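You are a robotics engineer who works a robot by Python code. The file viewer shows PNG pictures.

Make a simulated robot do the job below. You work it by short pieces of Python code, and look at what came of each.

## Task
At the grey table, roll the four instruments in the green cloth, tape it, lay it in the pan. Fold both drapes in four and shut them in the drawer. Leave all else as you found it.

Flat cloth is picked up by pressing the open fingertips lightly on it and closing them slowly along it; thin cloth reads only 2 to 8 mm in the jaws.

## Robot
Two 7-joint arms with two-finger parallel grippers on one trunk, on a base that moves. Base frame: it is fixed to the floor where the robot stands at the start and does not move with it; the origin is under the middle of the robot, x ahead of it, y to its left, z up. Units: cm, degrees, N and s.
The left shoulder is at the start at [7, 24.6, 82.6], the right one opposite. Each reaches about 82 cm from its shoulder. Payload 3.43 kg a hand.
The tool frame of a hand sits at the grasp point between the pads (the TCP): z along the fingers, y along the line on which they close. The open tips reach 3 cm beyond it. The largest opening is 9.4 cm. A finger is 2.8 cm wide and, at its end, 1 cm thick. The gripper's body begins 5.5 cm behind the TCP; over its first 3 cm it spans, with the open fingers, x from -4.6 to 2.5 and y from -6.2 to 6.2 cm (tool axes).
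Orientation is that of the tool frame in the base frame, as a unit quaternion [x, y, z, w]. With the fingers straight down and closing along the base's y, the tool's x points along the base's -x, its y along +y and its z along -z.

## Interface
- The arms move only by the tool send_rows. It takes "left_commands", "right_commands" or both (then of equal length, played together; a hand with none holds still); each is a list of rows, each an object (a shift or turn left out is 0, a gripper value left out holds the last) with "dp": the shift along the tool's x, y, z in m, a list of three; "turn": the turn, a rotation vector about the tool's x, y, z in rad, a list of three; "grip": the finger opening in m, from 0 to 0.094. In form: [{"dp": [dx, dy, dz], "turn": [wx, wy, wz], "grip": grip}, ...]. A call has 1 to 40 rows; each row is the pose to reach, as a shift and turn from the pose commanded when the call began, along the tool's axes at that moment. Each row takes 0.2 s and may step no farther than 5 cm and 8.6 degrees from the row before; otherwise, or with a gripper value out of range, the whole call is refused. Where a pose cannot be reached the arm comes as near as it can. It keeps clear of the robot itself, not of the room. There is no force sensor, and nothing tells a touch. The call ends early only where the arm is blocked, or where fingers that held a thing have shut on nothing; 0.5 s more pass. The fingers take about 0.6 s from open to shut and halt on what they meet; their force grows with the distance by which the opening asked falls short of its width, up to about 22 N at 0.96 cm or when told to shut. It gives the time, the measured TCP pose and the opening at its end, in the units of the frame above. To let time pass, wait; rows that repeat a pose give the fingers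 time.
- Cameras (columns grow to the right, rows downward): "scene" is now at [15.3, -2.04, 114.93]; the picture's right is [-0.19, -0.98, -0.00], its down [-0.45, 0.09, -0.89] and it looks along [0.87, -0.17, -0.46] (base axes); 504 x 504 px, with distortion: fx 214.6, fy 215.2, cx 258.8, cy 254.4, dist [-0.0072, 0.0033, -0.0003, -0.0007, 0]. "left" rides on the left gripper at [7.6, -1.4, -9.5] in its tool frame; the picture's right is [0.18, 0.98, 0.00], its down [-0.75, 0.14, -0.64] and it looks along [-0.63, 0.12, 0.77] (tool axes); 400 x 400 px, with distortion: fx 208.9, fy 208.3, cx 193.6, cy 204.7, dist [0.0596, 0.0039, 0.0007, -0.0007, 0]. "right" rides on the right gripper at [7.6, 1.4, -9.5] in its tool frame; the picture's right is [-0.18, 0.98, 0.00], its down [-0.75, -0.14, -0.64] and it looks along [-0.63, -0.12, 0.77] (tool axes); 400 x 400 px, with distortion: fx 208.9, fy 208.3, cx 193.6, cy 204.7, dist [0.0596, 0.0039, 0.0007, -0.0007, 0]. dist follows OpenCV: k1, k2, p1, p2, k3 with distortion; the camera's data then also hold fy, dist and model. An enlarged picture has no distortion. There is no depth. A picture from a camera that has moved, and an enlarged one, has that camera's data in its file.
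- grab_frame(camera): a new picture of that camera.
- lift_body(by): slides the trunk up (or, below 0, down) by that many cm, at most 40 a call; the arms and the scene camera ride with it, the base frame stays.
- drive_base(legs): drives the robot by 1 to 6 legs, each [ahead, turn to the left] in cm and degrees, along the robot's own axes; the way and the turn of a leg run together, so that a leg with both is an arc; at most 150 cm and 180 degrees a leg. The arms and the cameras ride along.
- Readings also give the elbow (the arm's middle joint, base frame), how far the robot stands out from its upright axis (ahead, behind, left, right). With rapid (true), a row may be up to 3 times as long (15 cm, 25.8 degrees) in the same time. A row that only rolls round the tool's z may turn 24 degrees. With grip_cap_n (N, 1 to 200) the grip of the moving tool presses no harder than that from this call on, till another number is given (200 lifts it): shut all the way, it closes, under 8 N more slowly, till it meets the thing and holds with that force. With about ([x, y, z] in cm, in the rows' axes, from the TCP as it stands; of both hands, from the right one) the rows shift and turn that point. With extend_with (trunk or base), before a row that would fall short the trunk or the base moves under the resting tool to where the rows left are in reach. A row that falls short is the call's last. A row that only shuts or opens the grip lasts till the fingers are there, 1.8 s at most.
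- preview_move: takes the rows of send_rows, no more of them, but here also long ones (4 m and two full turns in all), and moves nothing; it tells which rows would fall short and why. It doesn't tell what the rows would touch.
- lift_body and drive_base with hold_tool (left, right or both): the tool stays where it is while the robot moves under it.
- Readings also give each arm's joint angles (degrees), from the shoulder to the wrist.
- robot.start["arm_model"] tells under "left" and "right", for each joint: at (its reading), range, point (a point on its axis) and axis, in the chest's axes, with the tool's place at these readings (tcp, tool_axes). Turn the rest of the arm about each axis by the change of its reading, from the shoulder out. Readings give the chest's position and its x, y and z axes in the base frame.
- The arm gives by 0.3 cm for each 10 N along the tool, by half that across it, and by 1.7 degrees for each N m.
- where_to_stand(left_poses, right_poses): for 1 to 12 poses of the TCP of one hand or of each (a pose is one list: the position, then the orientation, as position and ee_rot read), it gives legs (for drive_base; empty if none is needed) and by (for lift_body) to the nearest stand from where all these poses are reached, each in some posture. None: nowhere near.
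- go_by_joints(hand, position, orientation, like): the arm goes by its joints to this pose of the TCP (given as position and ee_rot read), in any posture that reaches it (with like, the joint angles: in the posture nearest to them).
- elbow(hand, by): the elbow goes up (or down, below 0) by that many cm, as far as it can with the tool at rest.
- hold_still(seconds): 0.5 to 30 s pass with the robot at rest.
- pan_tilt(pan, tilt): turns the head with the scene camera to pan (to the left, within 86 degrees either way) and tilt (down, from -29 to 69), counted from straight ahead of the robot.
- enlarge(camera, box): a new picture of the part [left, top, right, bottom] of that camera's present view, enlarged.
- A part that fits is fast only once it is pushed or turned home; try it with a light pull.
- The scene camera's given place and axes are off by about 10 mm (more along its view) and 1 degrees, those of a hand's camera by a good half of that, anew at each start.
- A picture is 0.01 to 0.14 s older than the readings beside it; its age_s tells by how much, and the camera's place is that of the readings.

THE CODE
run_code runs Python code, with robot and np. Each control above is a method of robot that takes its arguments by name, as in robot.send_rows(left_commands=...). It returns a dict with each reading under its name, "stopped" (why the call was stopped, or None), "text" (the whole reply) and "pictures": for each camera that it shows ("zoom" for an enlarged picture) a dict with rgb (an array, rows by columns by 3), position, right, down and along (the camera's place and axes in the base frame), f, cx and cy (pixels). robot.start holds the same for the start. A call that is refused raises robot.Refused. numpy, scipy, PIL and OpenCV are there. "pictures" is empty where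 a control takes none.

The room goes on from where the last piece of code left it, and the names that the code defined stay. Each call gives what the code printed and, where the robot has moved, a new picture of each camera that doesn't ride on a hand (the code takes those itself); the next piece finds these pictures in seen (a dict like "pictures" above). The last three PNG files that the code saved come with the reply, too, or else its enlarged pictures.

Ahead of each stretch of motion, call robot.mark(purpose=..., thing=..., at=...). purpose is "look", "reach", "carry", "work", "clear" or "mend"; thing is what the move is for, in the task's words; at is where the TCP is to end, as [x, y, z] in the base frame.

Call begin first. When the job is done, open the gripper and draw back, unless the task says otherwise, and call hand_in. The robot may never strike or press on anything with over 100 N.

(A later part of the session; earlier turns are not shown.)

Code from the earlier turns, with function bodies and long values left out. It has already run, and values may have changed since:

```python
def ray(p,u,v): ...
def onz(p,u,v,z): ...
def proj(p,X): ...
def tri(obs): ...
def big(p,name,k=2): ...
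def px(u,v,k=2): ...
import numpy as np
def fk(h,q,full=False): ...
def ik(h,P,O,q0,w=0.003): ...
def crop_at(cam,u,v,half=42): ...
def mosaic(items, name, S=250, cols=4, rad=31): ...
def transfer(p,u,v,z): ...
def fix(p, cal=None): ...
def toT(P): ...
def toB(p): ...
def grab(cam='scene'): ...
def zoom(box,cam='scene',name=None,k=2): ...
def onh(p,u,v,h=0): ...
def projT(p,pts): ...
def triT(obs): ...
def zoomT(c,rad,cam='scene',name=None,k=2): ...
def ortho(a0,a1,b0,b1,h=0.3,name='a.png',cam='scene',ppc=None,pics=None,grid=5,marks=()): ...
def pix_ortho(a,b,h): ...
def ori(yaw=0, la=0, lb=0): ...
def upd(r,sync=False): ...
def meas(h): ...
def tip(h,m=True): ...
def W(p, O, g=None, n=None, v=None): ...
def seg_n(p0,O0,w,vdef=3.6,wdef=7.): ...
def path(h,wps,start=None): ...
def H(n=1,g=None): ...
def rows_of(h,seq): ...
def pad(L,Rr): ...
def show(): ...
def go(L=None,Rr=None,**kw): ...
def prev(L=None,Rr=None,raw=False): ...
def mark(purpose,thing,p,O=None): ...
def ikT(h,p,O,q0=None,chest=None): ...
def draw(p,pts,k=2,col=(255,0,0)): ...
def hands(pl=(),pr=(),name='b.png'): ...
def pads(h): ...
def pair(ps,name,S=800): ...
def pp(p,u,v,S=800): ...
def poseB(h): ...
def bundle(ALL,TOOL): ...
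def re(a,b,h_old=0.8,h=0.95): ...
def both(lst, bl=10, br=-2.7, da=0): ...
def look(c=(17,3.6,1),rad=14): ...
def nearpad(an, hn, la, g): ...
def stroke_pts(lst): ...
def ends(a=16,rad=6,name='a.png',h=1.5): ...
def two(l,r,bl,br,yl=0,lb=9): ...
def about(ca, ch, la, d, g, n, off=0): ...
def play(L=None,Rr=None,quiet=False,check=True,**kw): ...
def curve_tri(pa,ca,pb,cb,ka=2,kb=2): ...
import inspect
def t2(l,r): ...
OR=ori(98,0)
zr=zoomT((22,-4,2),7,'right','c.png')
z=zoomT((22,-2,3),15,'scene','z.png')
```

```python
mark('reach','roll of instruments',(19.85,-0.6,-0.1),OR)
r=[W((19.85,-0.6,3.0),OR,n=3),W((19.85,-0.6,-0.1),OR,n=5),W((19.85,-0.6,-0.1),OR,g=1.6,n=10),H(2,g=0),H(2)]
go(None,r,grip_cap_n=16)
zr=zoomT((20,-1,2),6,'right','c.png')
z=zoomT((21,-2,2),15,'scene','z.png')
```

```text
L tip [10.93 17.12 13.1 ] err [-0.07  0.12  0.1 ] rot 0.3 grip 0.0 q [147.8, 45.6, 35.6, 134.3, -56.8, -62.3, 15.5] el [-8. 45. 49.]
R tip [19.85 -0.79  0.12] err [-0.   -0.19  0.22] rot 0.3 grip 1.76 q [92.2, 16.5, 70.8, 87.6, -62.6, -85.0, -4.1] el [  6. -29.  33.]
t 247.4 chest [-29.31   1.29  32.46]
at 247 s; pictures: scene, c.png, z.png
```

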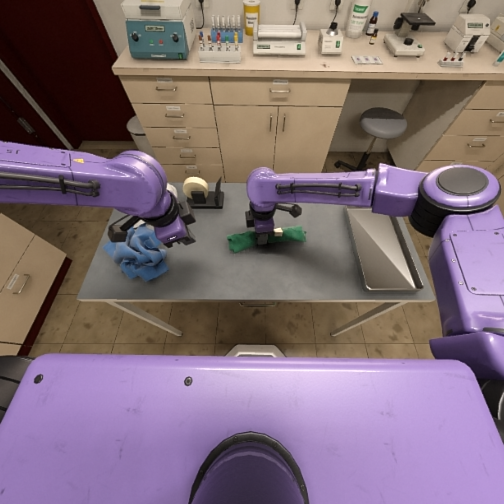

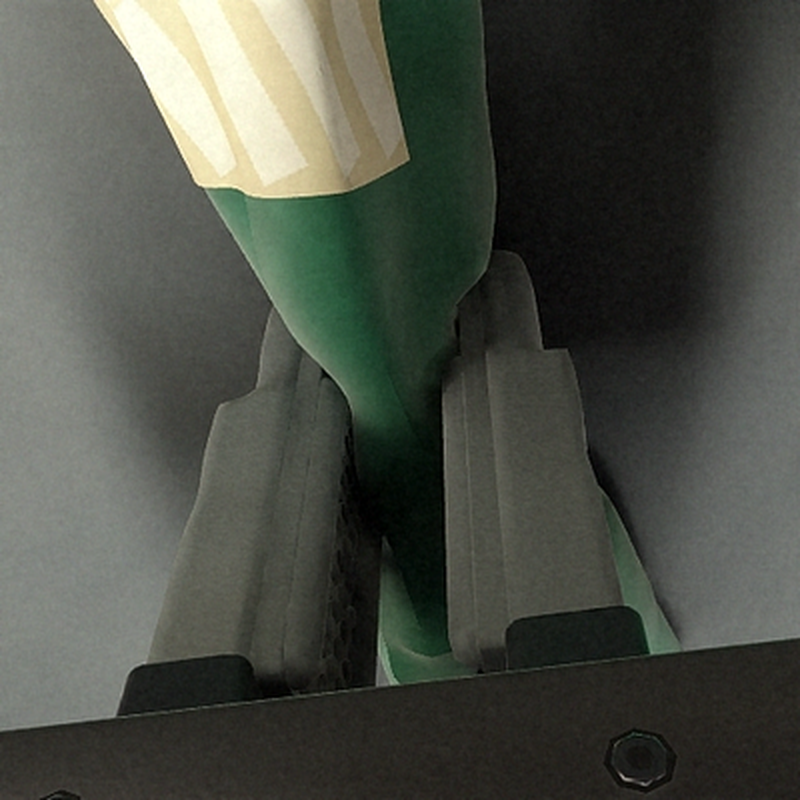

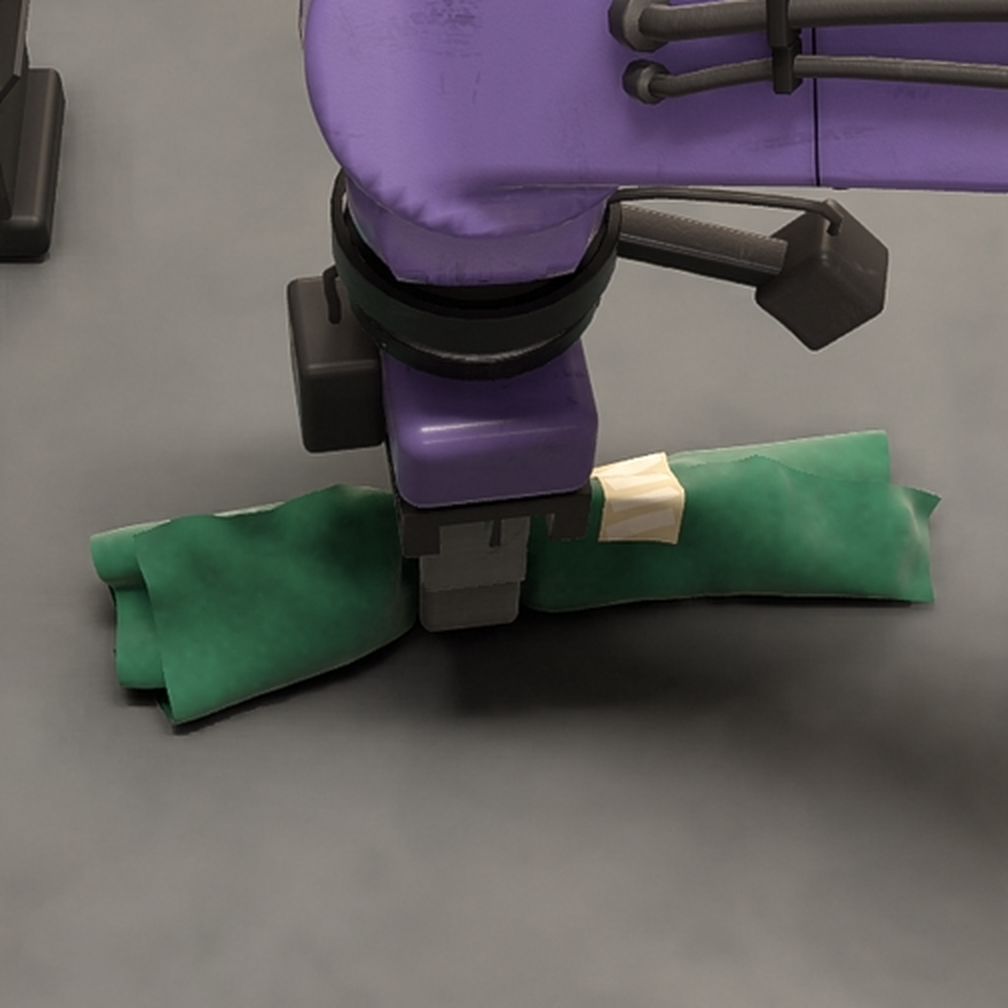

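```python
mark('carry','roll of instruments',(19.3,-37.3,0.3),ori(0,0))
go(None,[W((19.85,-0.6,1.0),OR,n=3),W((19.85,-0.8,5.0),OR,n=5)],grip_cap_n=16)
z=zoomT((21,-2,5),15,'scene','z.png')
pl,pr=hands(name='b.png')
```

```text
L tip [10.97 17.09 13.1 ] err [-0.03  0.09  0.1 ] rot 0.3 grip 0.0 q [147.8, 45.6, 35.6, 134.3, -56.8, -62.3, 15.5] el [-8. 45. 49.]
R tip [19.85 -0.99  5.17] err [-0.   -0.19  0.17] rot 0.2 grip 2.05 q [96.8, 18.4, 73.7, 90.2, -56.7, -90.6, -2.1] el [  6. -30.  35.]
t 249.5 chest [-29.28   1.27  32.46]
at 249 s; pictures: scene, z.png, b.png
```

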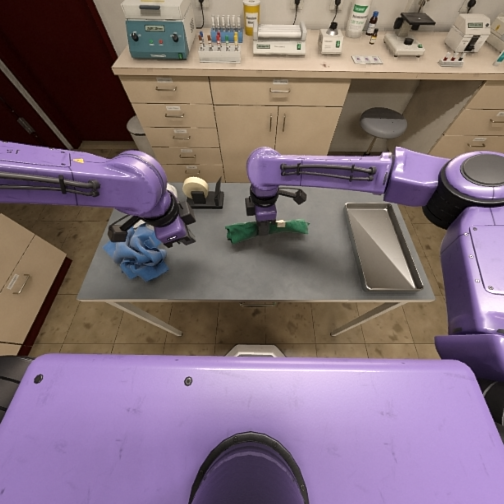

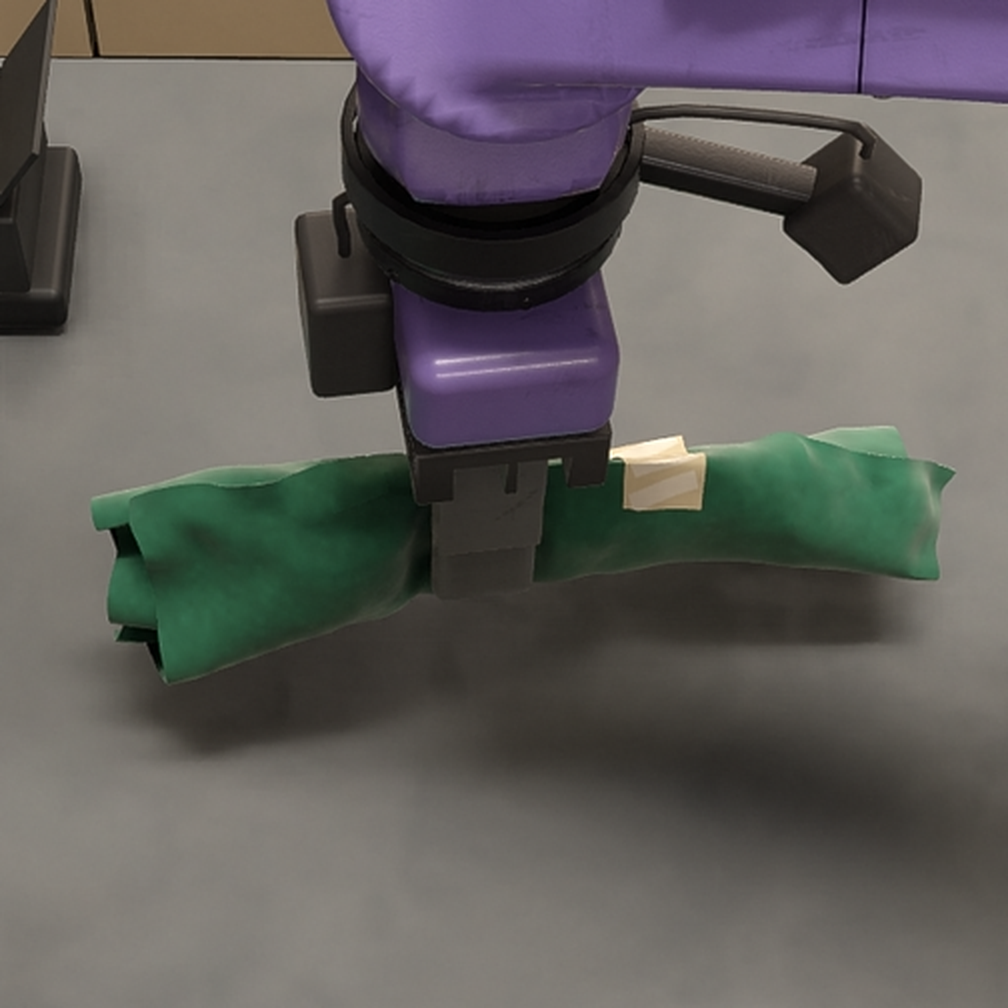

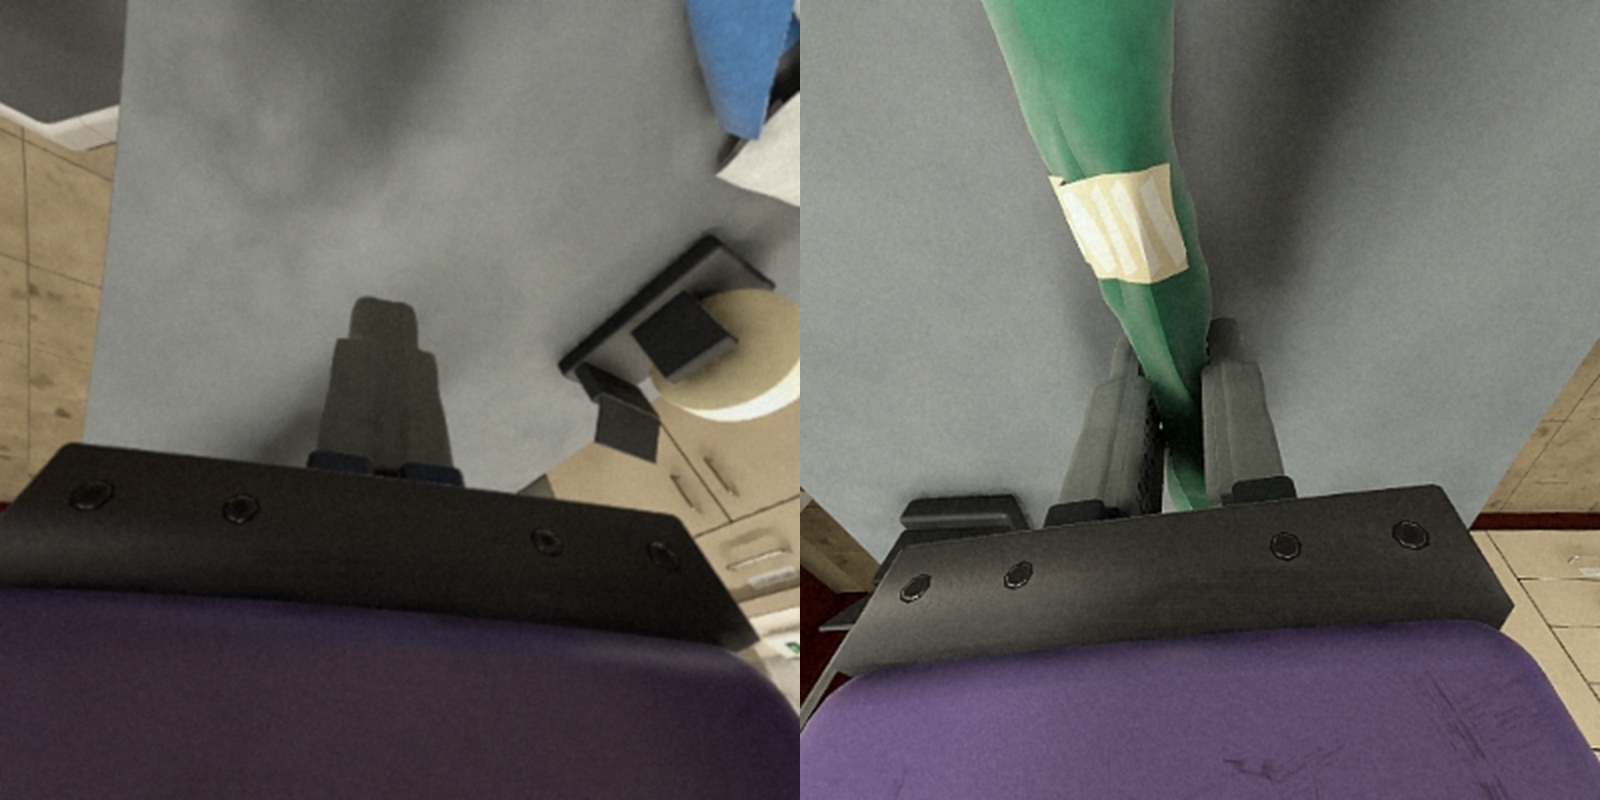

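```python
go(None,[W((19.8,-4,6.6),ori(90,0),n=3),W((19.4,-33,7.2),ori(10,0),n=14),W((19.3,-37.2,6.0),ori(0,0),n=4)],grip_cap_n=16)
z=zoomT((18,-37,4),20,'scene','z.png')
pl,pr=hands(name='b.png')
```

```text
L tip [10.97 17.08 13.09] err [-0.03  0.08  0.09] rot 0.3 grip 0.0 q [147.9, 45.7, 35.6, 134.3, -56.6, -62.4, 15.5] el [-8. 45. 49.]
R tip [ 19.38 -37.36   6.26] err [ 0.08 -0.16  0.26] rot 0.4 grip 2.02 q [115.8, 68.5, 52.6, 101.0, -57.0, -90.1, 54.2] el [-11. -50.  36.]
t 254.2 chest [-29.27   1.26  32.4 ]
at 254 s; pictures: scene, z.png, b.png
```

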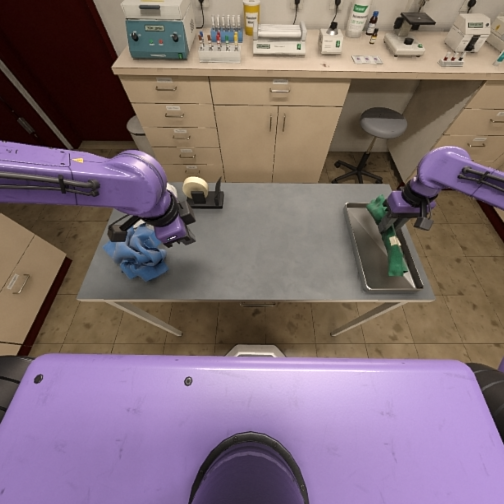

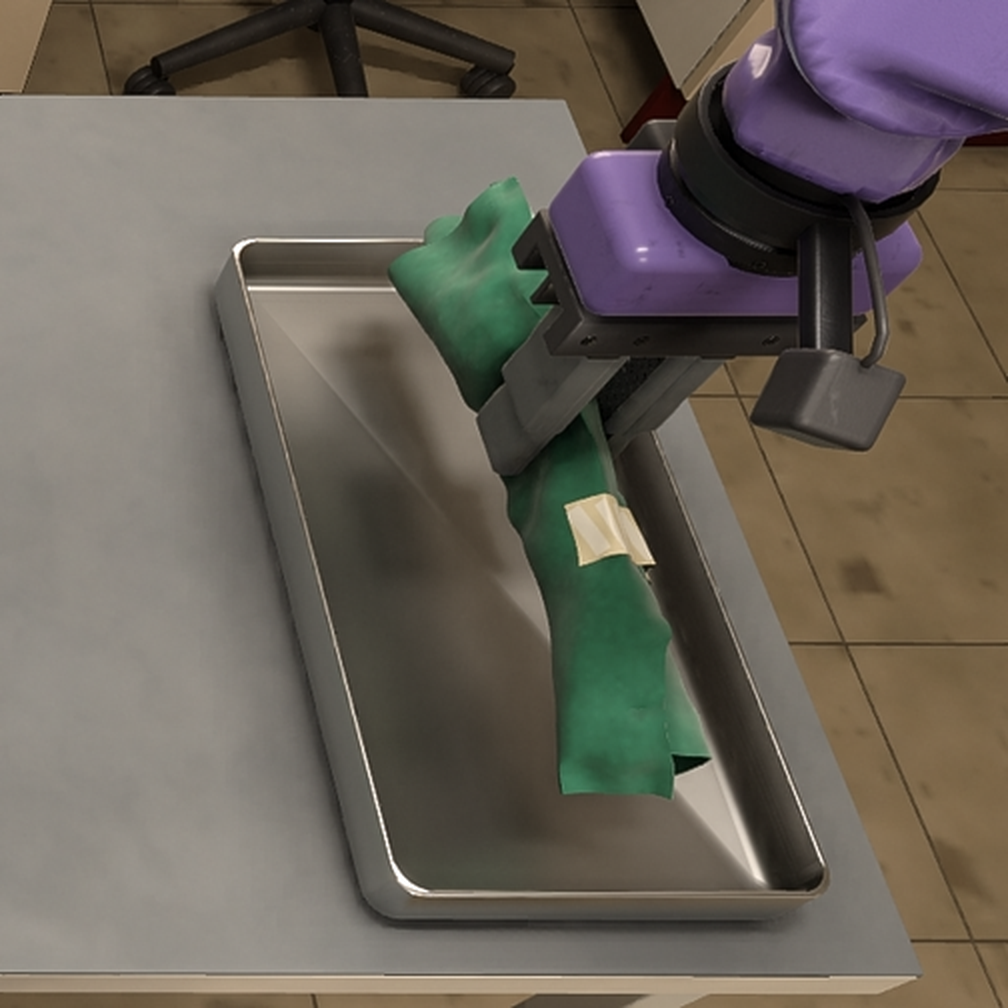

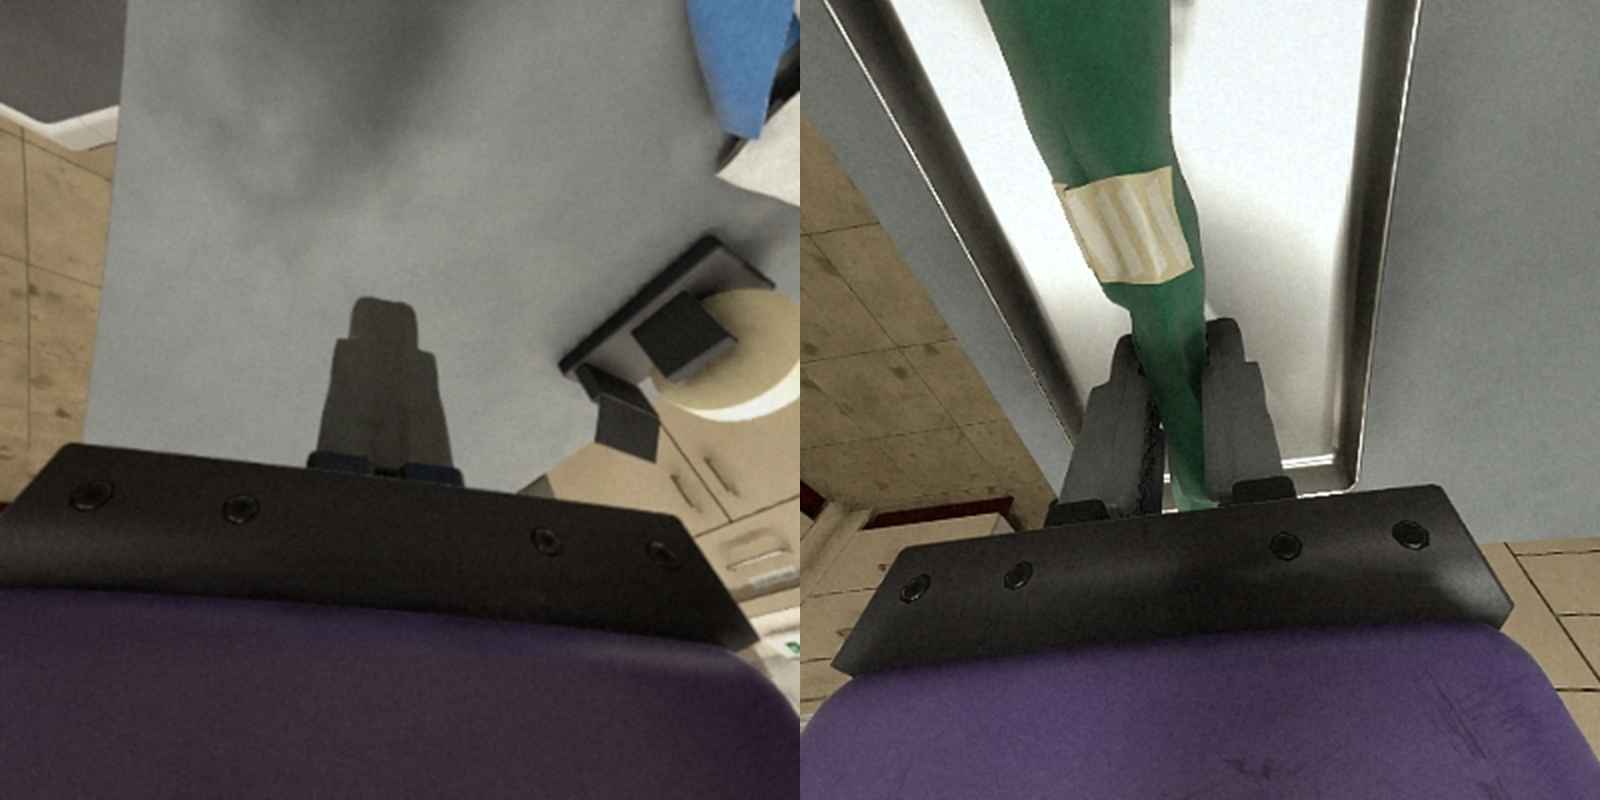

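```python
print([np.round(onh(z,*px(505,180),h),1) for h in (6,8,9)],[np.round(onh(z,*px(615,793),h),1) for h in (4,6,7)])
O0=ori(0,0)
go(None,[W((19.3,-37.2,2.0),O0,n=5),W((19.3,-37.2,0.3),O0,n=4)],grip_cap_n=16)
mark('clear','roll of instruments',(17,-33,11),O0)
go(None,[W((19.3,-37.2,0.3),O0,g=4.5,n=4),W((19.3,-37.2,1.2),O0,g=7.0,n=3),W((19.3,-37.2,6.5),O0,n=3),W((17,-33,11),O0,n=3)],grip_cap_n=200)
z=zoomT((18,-37,2),20,'scene','z.png')
pl,pr=hands(name='b.png')
```

```text
[array([ 33.6, -40.4,   6. ]), array([ 31.6, -38.8,   8. ]), array([ 30.6, -38. ,   9. ])] [array([  5.6, -37.6,   4. ]), array([  4.8, -36.2,   6. ]), array([  4.3, -35.5,   7. ])]
L tip [10.92 17.1  13.11] err [-0.08  0.1   0.11] rot 0.3 grip 0.0 q [147.8, 45.6, 35.6, 134.3, -56.9, -62.2, 15.5] el [-8. 45. 49.]
R tip [ 19.35 -37.4    0.77] err [ 0.05 -0.2   0.47] rot 0.5 grip 2.02 q [107.4, 66.7, 53.0, 98.6, -63.2, -81.2, 51.1] el [ -9. -49.  35.]
t 256.4 chest [-29.34   1.28  32.49]
L tip [10.94 17.12 13.1 ] err [-0.06  0.12  0.1 ] rot 0.3 grip 0.0 q [147.8, 45.6, 35.6, 134.3, -56.8, -62.3, 15.5] el [-8. 45. 49.]
R tip [ 16.99 -33.11  11.27] err [-0.01 -0.11  0.27] rot 0.5 grip 7.0 q [121.6, 69.7, 55.3, 110.1, -51.9, -98.8, 65.7] el [-12. -50.  37.]
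t 259.7 chest [-29.3    1.29  32.48]
at 260 s; pictures: scene, z.png, b.png
```

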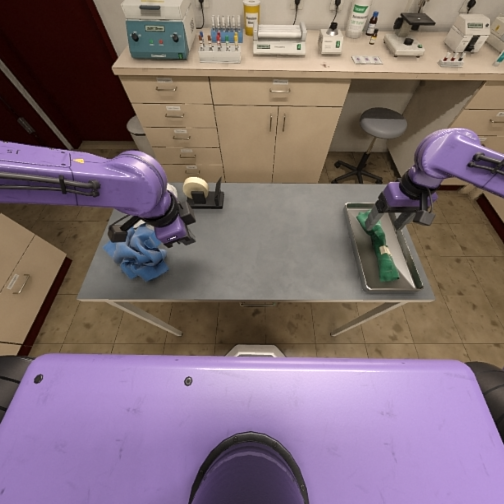

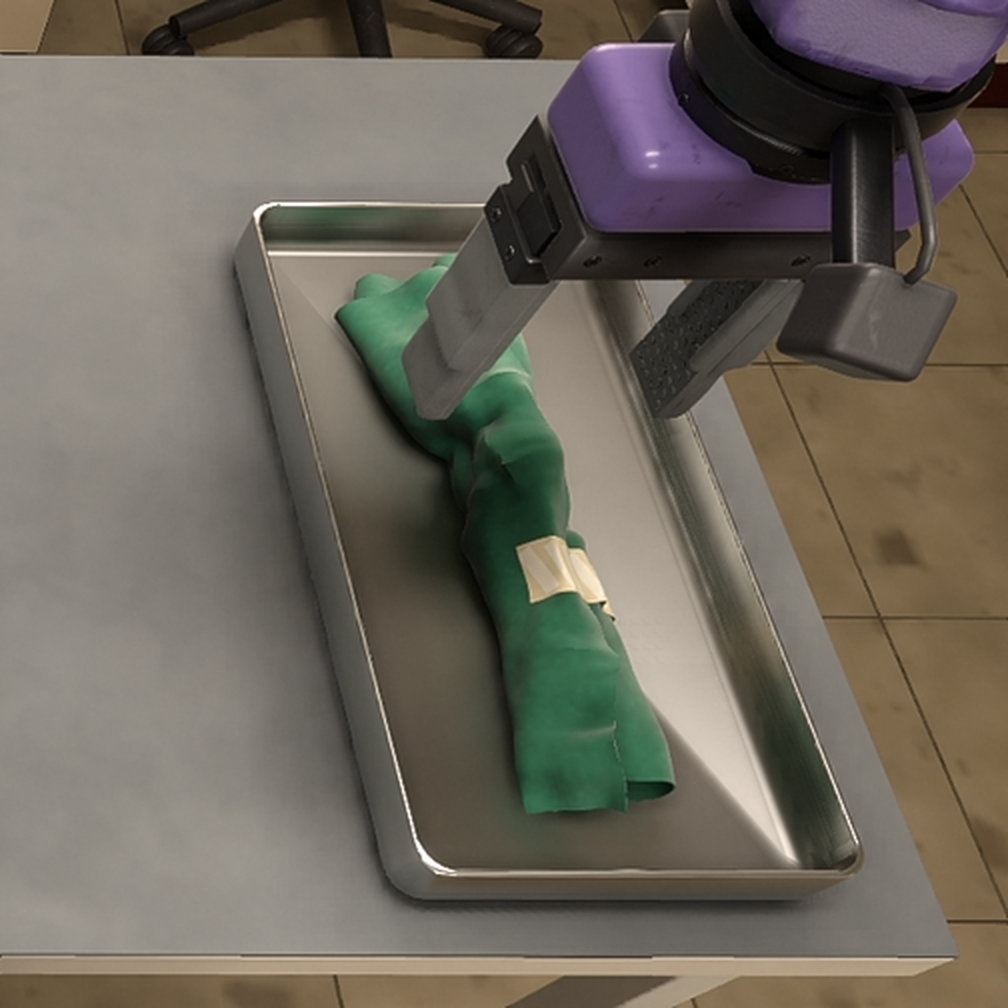

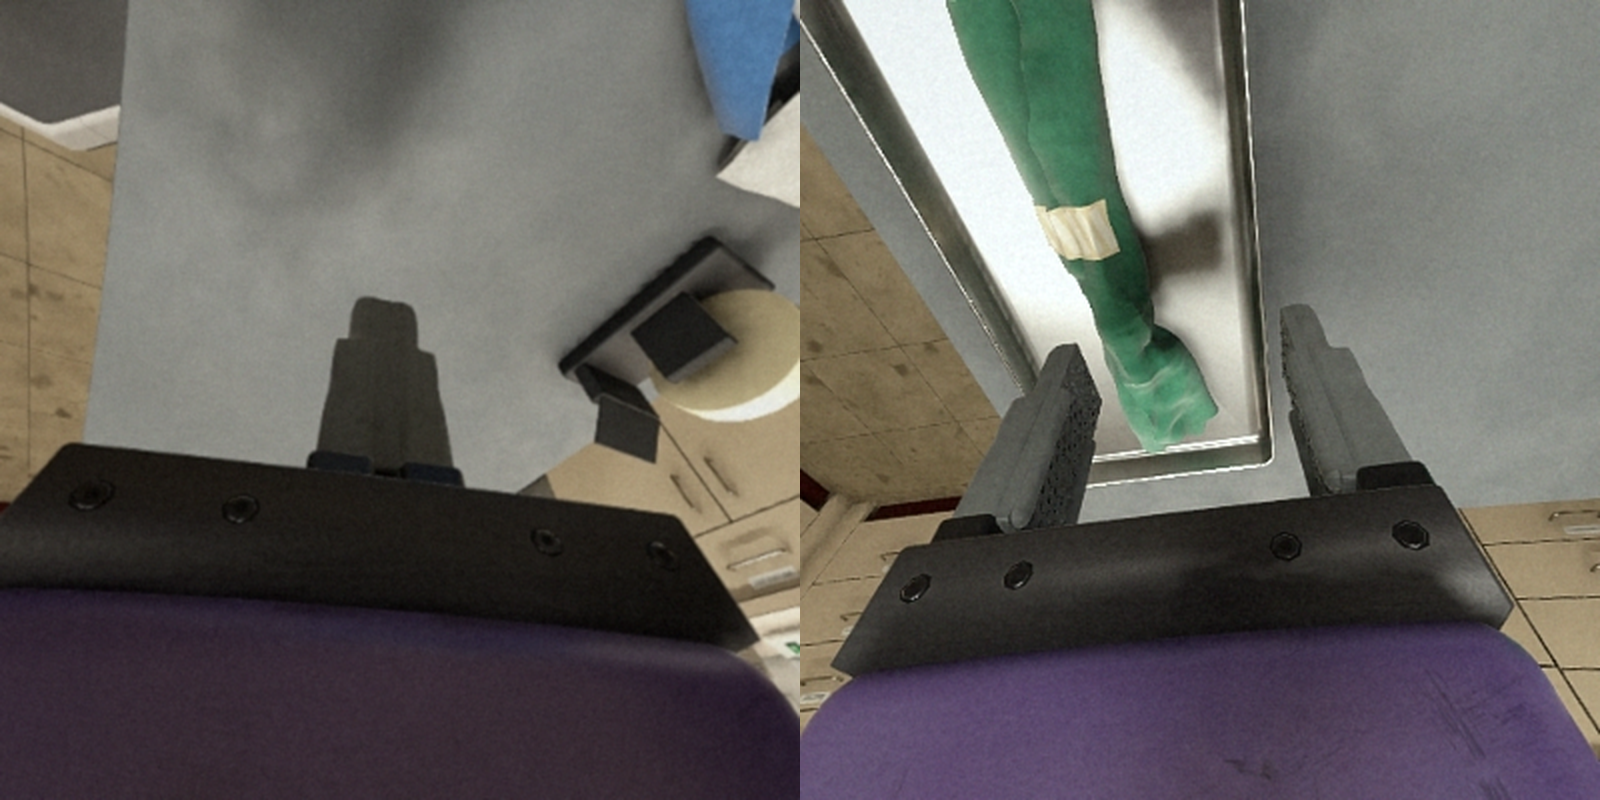

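```python
z1=zoomT((14,-38,2),5,'scene'); z2=zoomT((14,-38,2),5,'right'); pair([z1,z2],'c.png')
zd=zoomT((17,37,2),14,'scene','z.png')
zd2=zoomT((26,35,2),20,'scene','a.png')
```

```text
at 260 s; pictures: c.png, z.png, a.png
```

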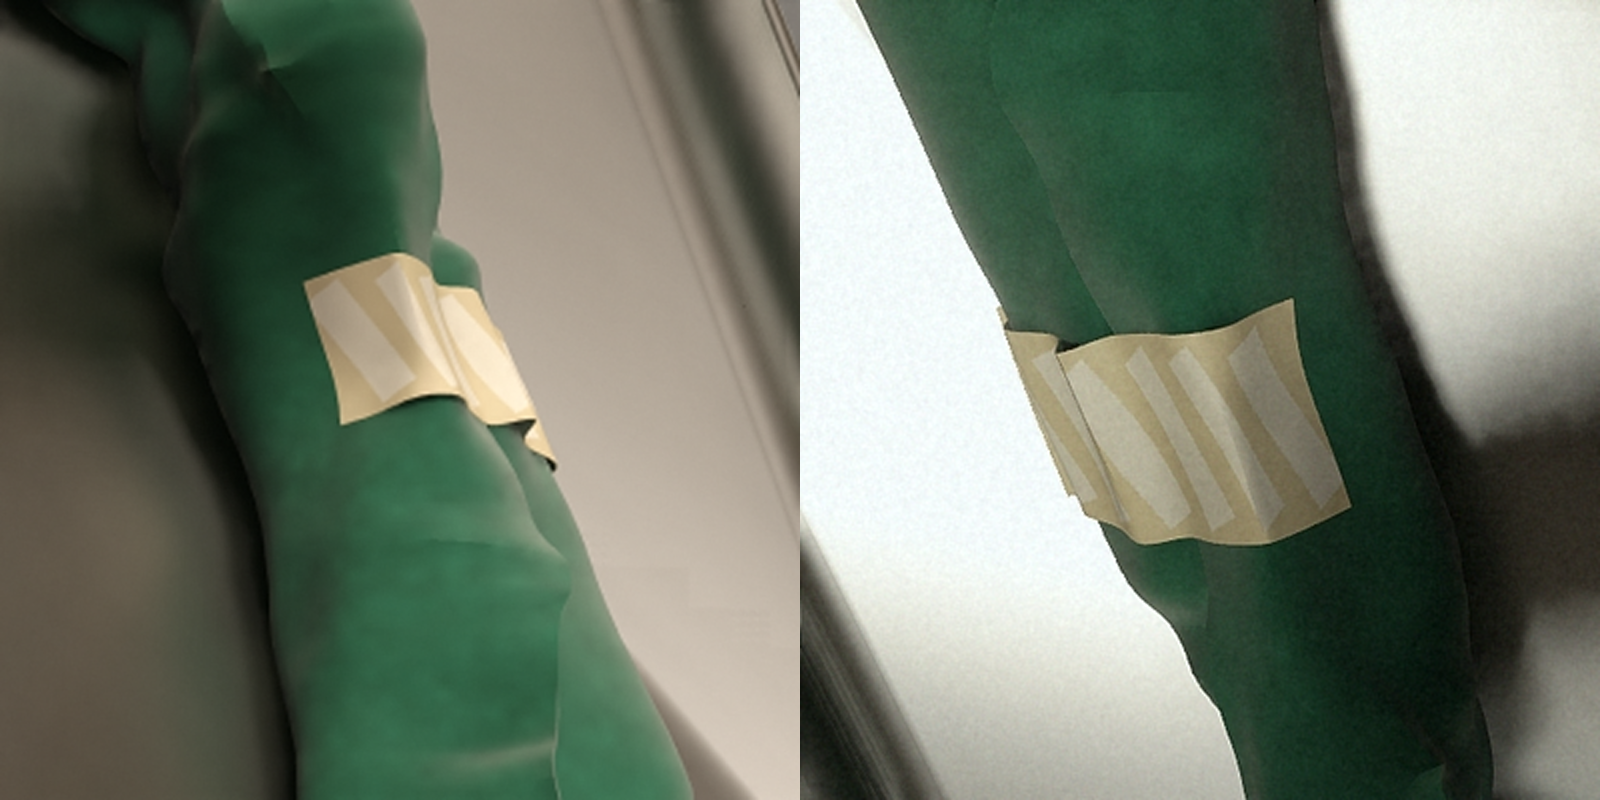

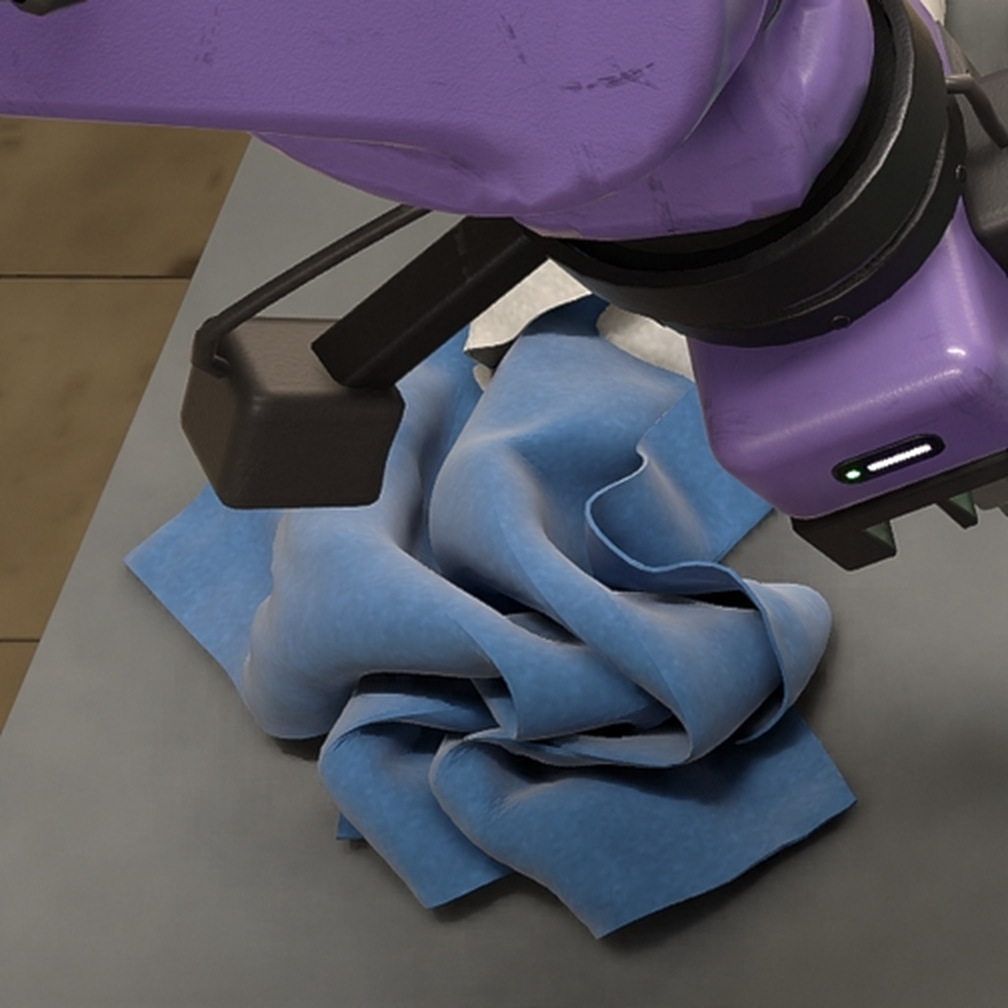

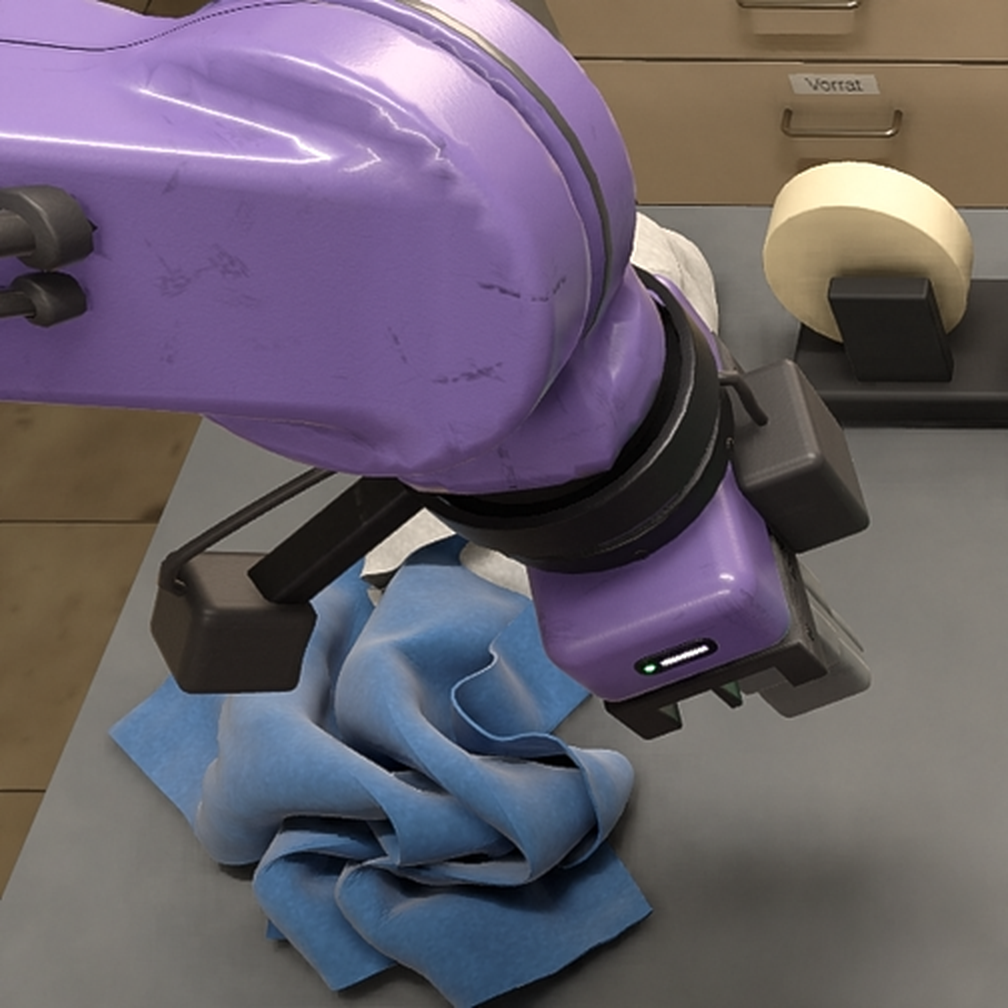

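```python
for nm,u,v in [('C1',855,800),('e1',795,710),('e2',730,878),('e2b',600,938),('C2',125,560),('C2e',205,487),('C2f',240,690),('C4',338,838),('f',430,907),('g',500,878),('h',775,515),('i',720,560),('j',700,385),('k',645,455)]:
    print(nm,[np.round(onh(zd,*px(u,v),h),1)[:2] for h in (0.2,1.5)])
for y in (-200,-180,-135,-90,-45,0,45,90):
    r=ikT('left',(26,29,2),ori(y,0)); r2=ikT('left',(20,12,25),ori(y,0))
    print(y,r,r2)
```

```text
C1 [array([ 9. , 26.4]), array([ 8.4, 25.8])]
e1 [array([11.7, 28.6]), array([11. , 27.9])]
e2 [array([ 6.7, 29.2]), array([ 6.2, 28.6])]
e2b [array([ 5. , 32.2]), array([ 4.5, 31.5])]
C2 [array([16.3, 48.4]), array([15.6, 47.3])]
C2e [array([18.8, 47. ]), array([18. , 45.9])]
C2f [array([12.2, 43.8]), array([11.5, 42.9])]
C4 [array([ 7.8, 39.8]), array([ 7.2, 39. ])]
f [array([ 5.8, 36.8]), array([ 5.3, 36. ])]
g [array([ 6.7, 35.2]), array([ 6.1, 34.5])]
h [array([18. , 30.5]), array([17.2, 29.8])]
i [array([16.5, 31.7]), array([15.7, 31. ])]
j [array([22.5, 33.7]), array([21.6, 32.9])]
k [array([20. , 34.7]), array([19.1, 33.9])]
-200 (array([ 106.88,   46.81,   52.71,   89.  ,  -54.98,  -77.89, -141.5 ]), np.float64(0.00592094760123802), array([-0.52, 44.99, 37.01])) (array([ 123.47,   33.5 ,   72.25,   95.52,  -27.59, -108.81, -106.66]), np.float64(0.003983747205284994), array([ 0.2 , 39.11, 45.9 ]))
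-180 (array([ 108.13,   46.13,   50.82,   89.  ,  -54.17,  -76.73, -122.16]), np.float64(0.005418901143394908), array([-0.42, 44.77, 37.45])) (array([ 126.22,   32.68,   68.83,   95.51,  -26.6 , -106.17,  -88.98]), np.float64(0.0037346972252636), array([-0.24, 38.8 , 46.9 ]))
-135 (array([111.07,  44.28,  46.25,  88.98, -52.03, -73.83, -78.9 ]), np.float64(0.004319295496438915), array([-0.18, 44.17, 38.55])) (array([ 132.16,   30.31,   61.32,   95.49,  -23.88, -100.51,  -49.25]), np.float64(0.003276023049463586), array([-1.3 , 37.87, 49.09]))
-90 (array([114.25,  41.82,  41.06,  88.96, -49.21, -70.4 , -36.2 ]), np.float64(0.003296637257229431), array([ 0.1 , 43.34, 39.83])) (array([137.91,  27.1 ,  53.86,  95.47, -20.28, -95.02,  -9.92]), np.float64(0.0029981609326035392), array([-2.47, 36.58, 51.24]))
-45 (array([117.71,  38.43,  34.96,  88.94, -45.24, -66.2 ,   5.6 ]), np.float64(0.002458572493602299), array([ 0.45, 42.15, 41.37])) (array([143.51,  22.84,  46.26,  95.46, -15.46, -89.63,  28.67]), np.float64(0.0029552523833568625), array([-3.79, 34.81, 53.38]))
0 (array([121.45,  33.45,  27.54,  88.94, -39.12, -60.89,  45.71]), np.float64(0.0020626319159475744), array([ 0.91, 40.29, 43.23])) (array([148.86,  17.34,  38.56,  95.47,  -9.02, -84.52,  66.27]), np.float64(0.0031833063224061425), array([-5.28, 32.44, 55.41]))
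45 (array([125.07,  26.06,  18.53,  88.94, -28.95, -54.47,  82.73]), np.float64(0.0023572994843419444), array([ 1.47, 37.34, 45.36])) (array([153.63,  10.7 ,  31.03,  95.48,  -0.82, -80.23, 103.03]), np.float64(0.003685833053090292), array([-6.84, 29.47, 57.1 ]))
90 (array([127.52,  16.83,   9.1 ,  88.96, -13.92, -48.76, 116.29]), np.float64(0.003169416064602154), array([ 2.05, 33.4 , 47.12])) (array([157.41,   3.53,  24.19,  95.5 ,   8.54, -77.41, 139.68]), np.float64(0.004440510697168162), array([-8.31, 26.19, 58.2 ]))
at 260 s; pictures: none, as the robot has not moved
```

```python
mark('reach','blue drape',(26,30,13),ori(-135,0))
go([W((26,30,13),ori(-135,0),g=3.2,n=10)],[W((9,-5,12),ori(20,0),g=3.2,n=10)],grip_cap_n=200)
pl,pr=hands(name='b.png')
zl=zoomT((25,33,1),9,'left','c.png')
zd=zoomT((22,36,2),17,'scene','z.png')
```

```text
L tip [25.86 30.01 13.01] err [-0.14  0.01  0.01] rot 0.4 grip 3.19 q [123.5, 47.6, 48.2, 90.5, -40.6, -90.0, -75.7] el [-3. 45. 42.]
R tip [ 8.93 -5.23 12.11] err [-0.07 -0.23  0.11] rot 0.4 grip 3.19 q [117.9, 30.6, 66.9, 119.9, -47.9, -85.8, 85.9] el [  1. -36.  44.]
t 262.4 chest [-29.32   1.2   32.41]
at 262 s; pictures: scene, b.png, c.png, z.png
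```

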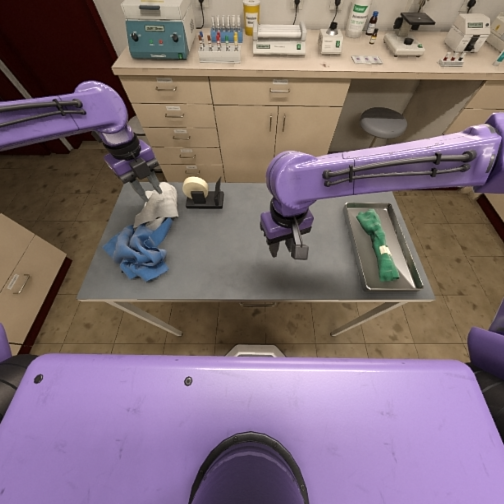

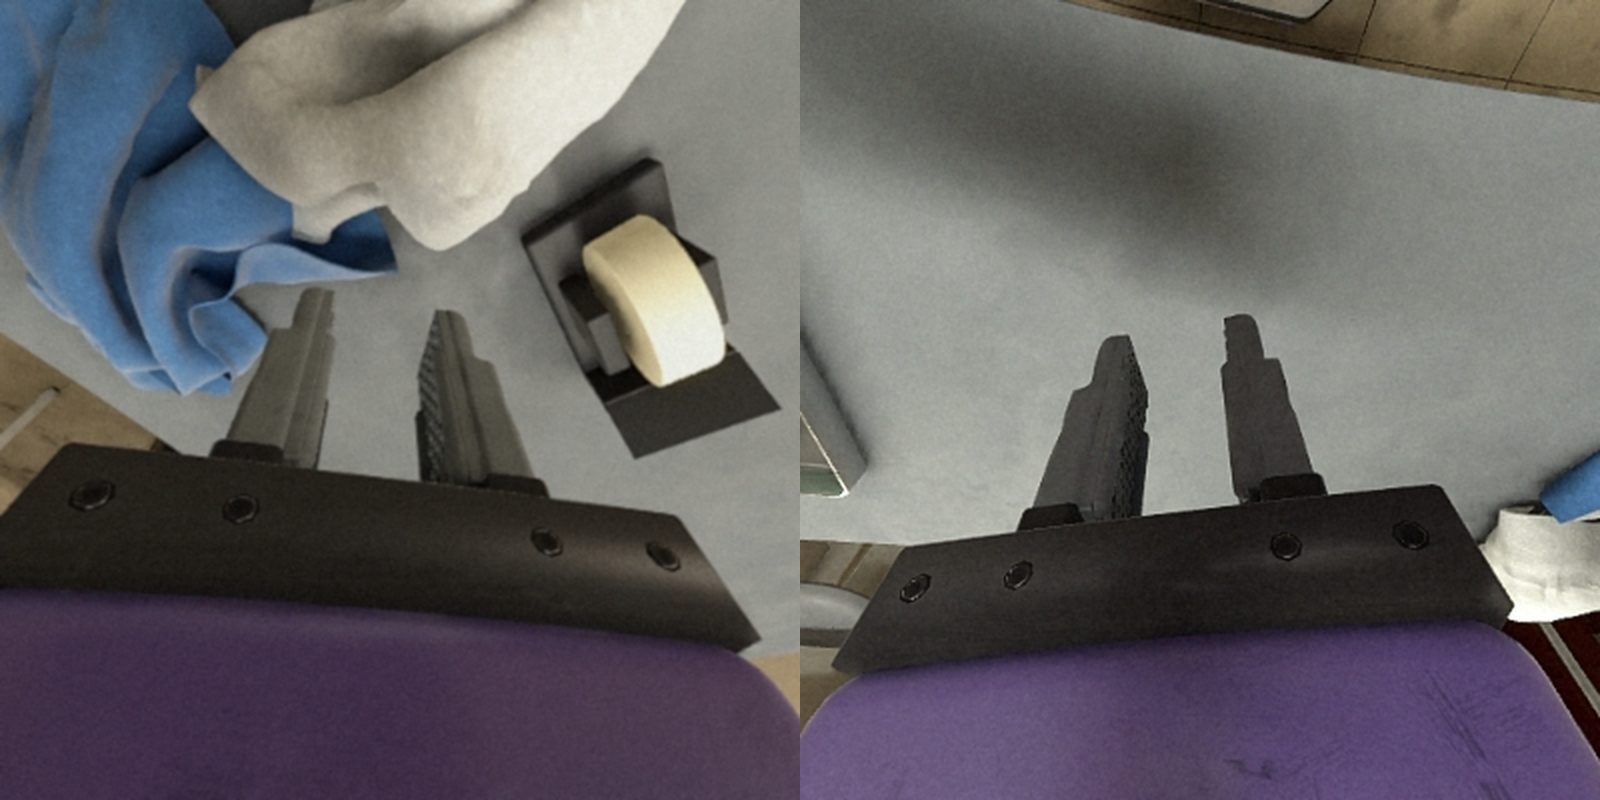

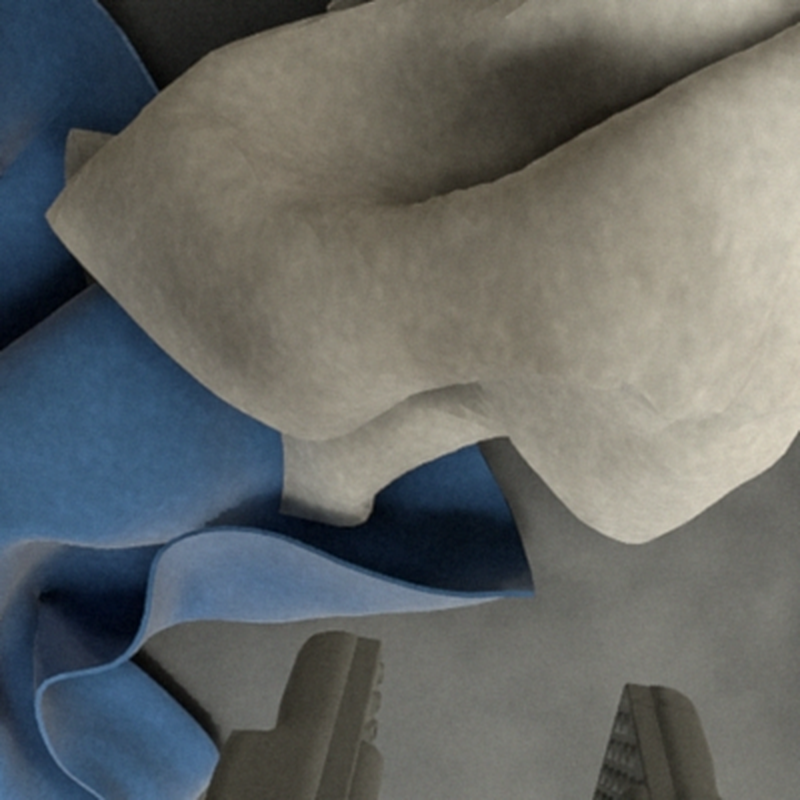

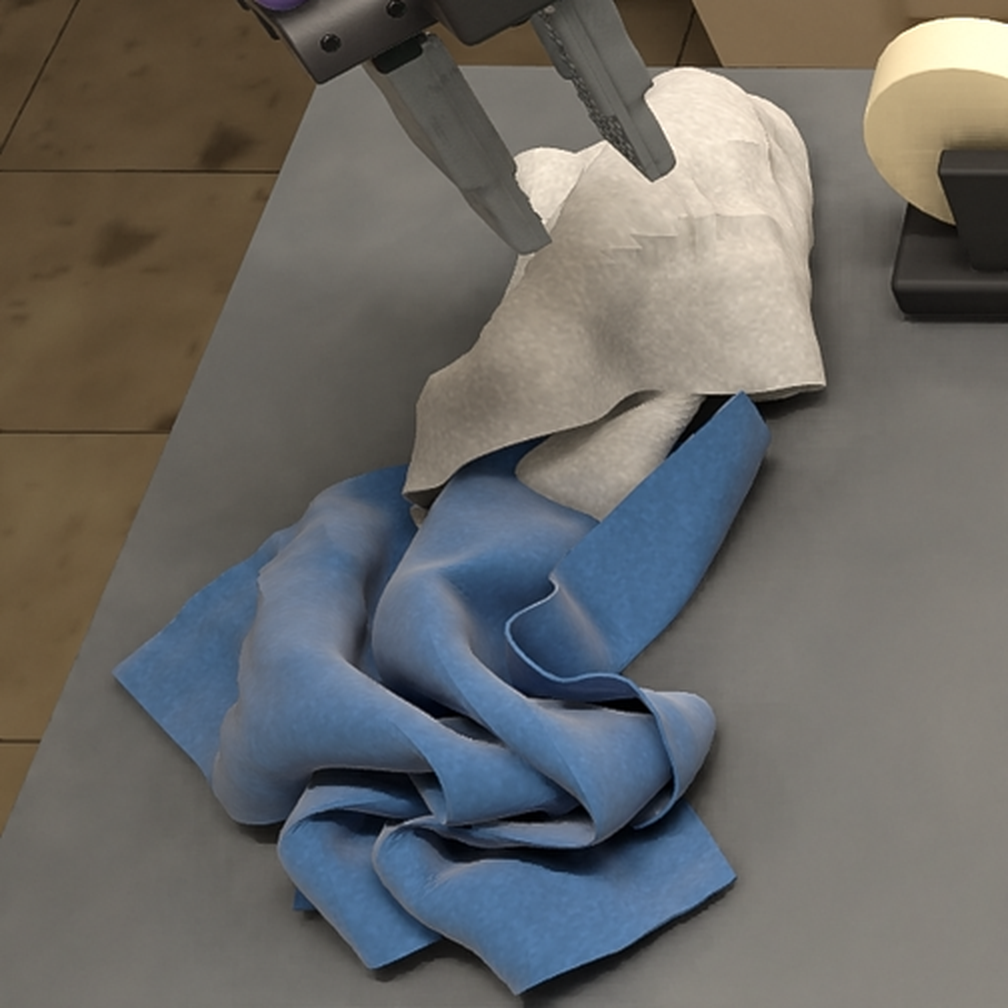

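```python
def t3(p,a,q,b):
    x=triT([(p,*px(*a)),(q,*px(*b))]); return np.round(x[0],2),x[1]
print('C3',t3(zd,(742,392),zl,(533,597)))
print('bend',t3(zd,(552,578),zl,(160,552)),t3(zd,(508,630),zl,(40,695)))
print('W2',t3(zd,(403,493),zl,(47,217)),'W1',t3(zd,(825,385),zl,(635,545)))
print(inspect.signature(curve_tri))
# top edge by epipolar matching
def ray(p,u,v):
    A=onh(p,u,v,0);B=onh(p,u,v,10);return np.array(A),np.array(B)
def match(p,polyp,q,polyq,n=60):
    out=[]
    Q=np.array(polyq,float);Q=np.vstack([np.linspace(Q[i],Q[i+1],n) for i in range(len(Q)-1)])
    for a in polyp:
        best=min((triT([(p,*px(*a)),(q,*px(*b))]) for b in Q),key=lambda x:x[1][0])
        out.append((np.round(best[0],2),best[1][0]))
    return out
for x in match(zl,[(500,596),(430,590),(380,575),(300,542),(240,530)],zd,[(742,392),(690,440),(640,490),(600,525),(552,578)]): print(x)
print('side',match(zd,[(757,410),(770,435)],zl,[(533,597),(520,540),(500,490),(480,442)]))
zc=zoomT((9,27,0.5),6,'scene','z.png')
zr=zoomT((9,27,0.5),7,'right','c.png') if 0 else None
```

```text
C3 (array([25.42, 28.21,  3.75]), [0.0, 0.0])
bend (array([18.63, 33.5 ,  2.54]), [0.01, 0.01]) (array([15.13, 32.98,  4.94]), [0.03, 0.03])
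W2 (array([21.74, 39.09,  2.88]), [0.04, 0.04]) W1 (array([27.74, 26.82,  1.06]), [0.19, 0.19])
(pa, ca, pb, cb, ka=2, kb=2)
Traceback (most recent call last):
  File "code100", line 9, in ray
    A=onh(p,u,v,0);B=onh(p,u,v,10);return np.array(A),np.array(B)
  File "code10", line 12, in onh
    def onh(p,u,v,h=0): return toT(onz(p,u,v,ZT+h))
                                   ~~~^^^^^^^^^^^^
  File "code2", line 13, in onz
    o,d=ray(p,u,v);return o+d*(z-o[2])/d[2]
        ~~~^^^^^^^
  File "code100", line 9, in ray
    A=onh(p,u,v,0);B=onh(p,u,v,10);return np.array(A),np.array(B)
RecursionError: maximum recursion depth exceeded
at 262 s; pictures: none, as the robot has not moved
```

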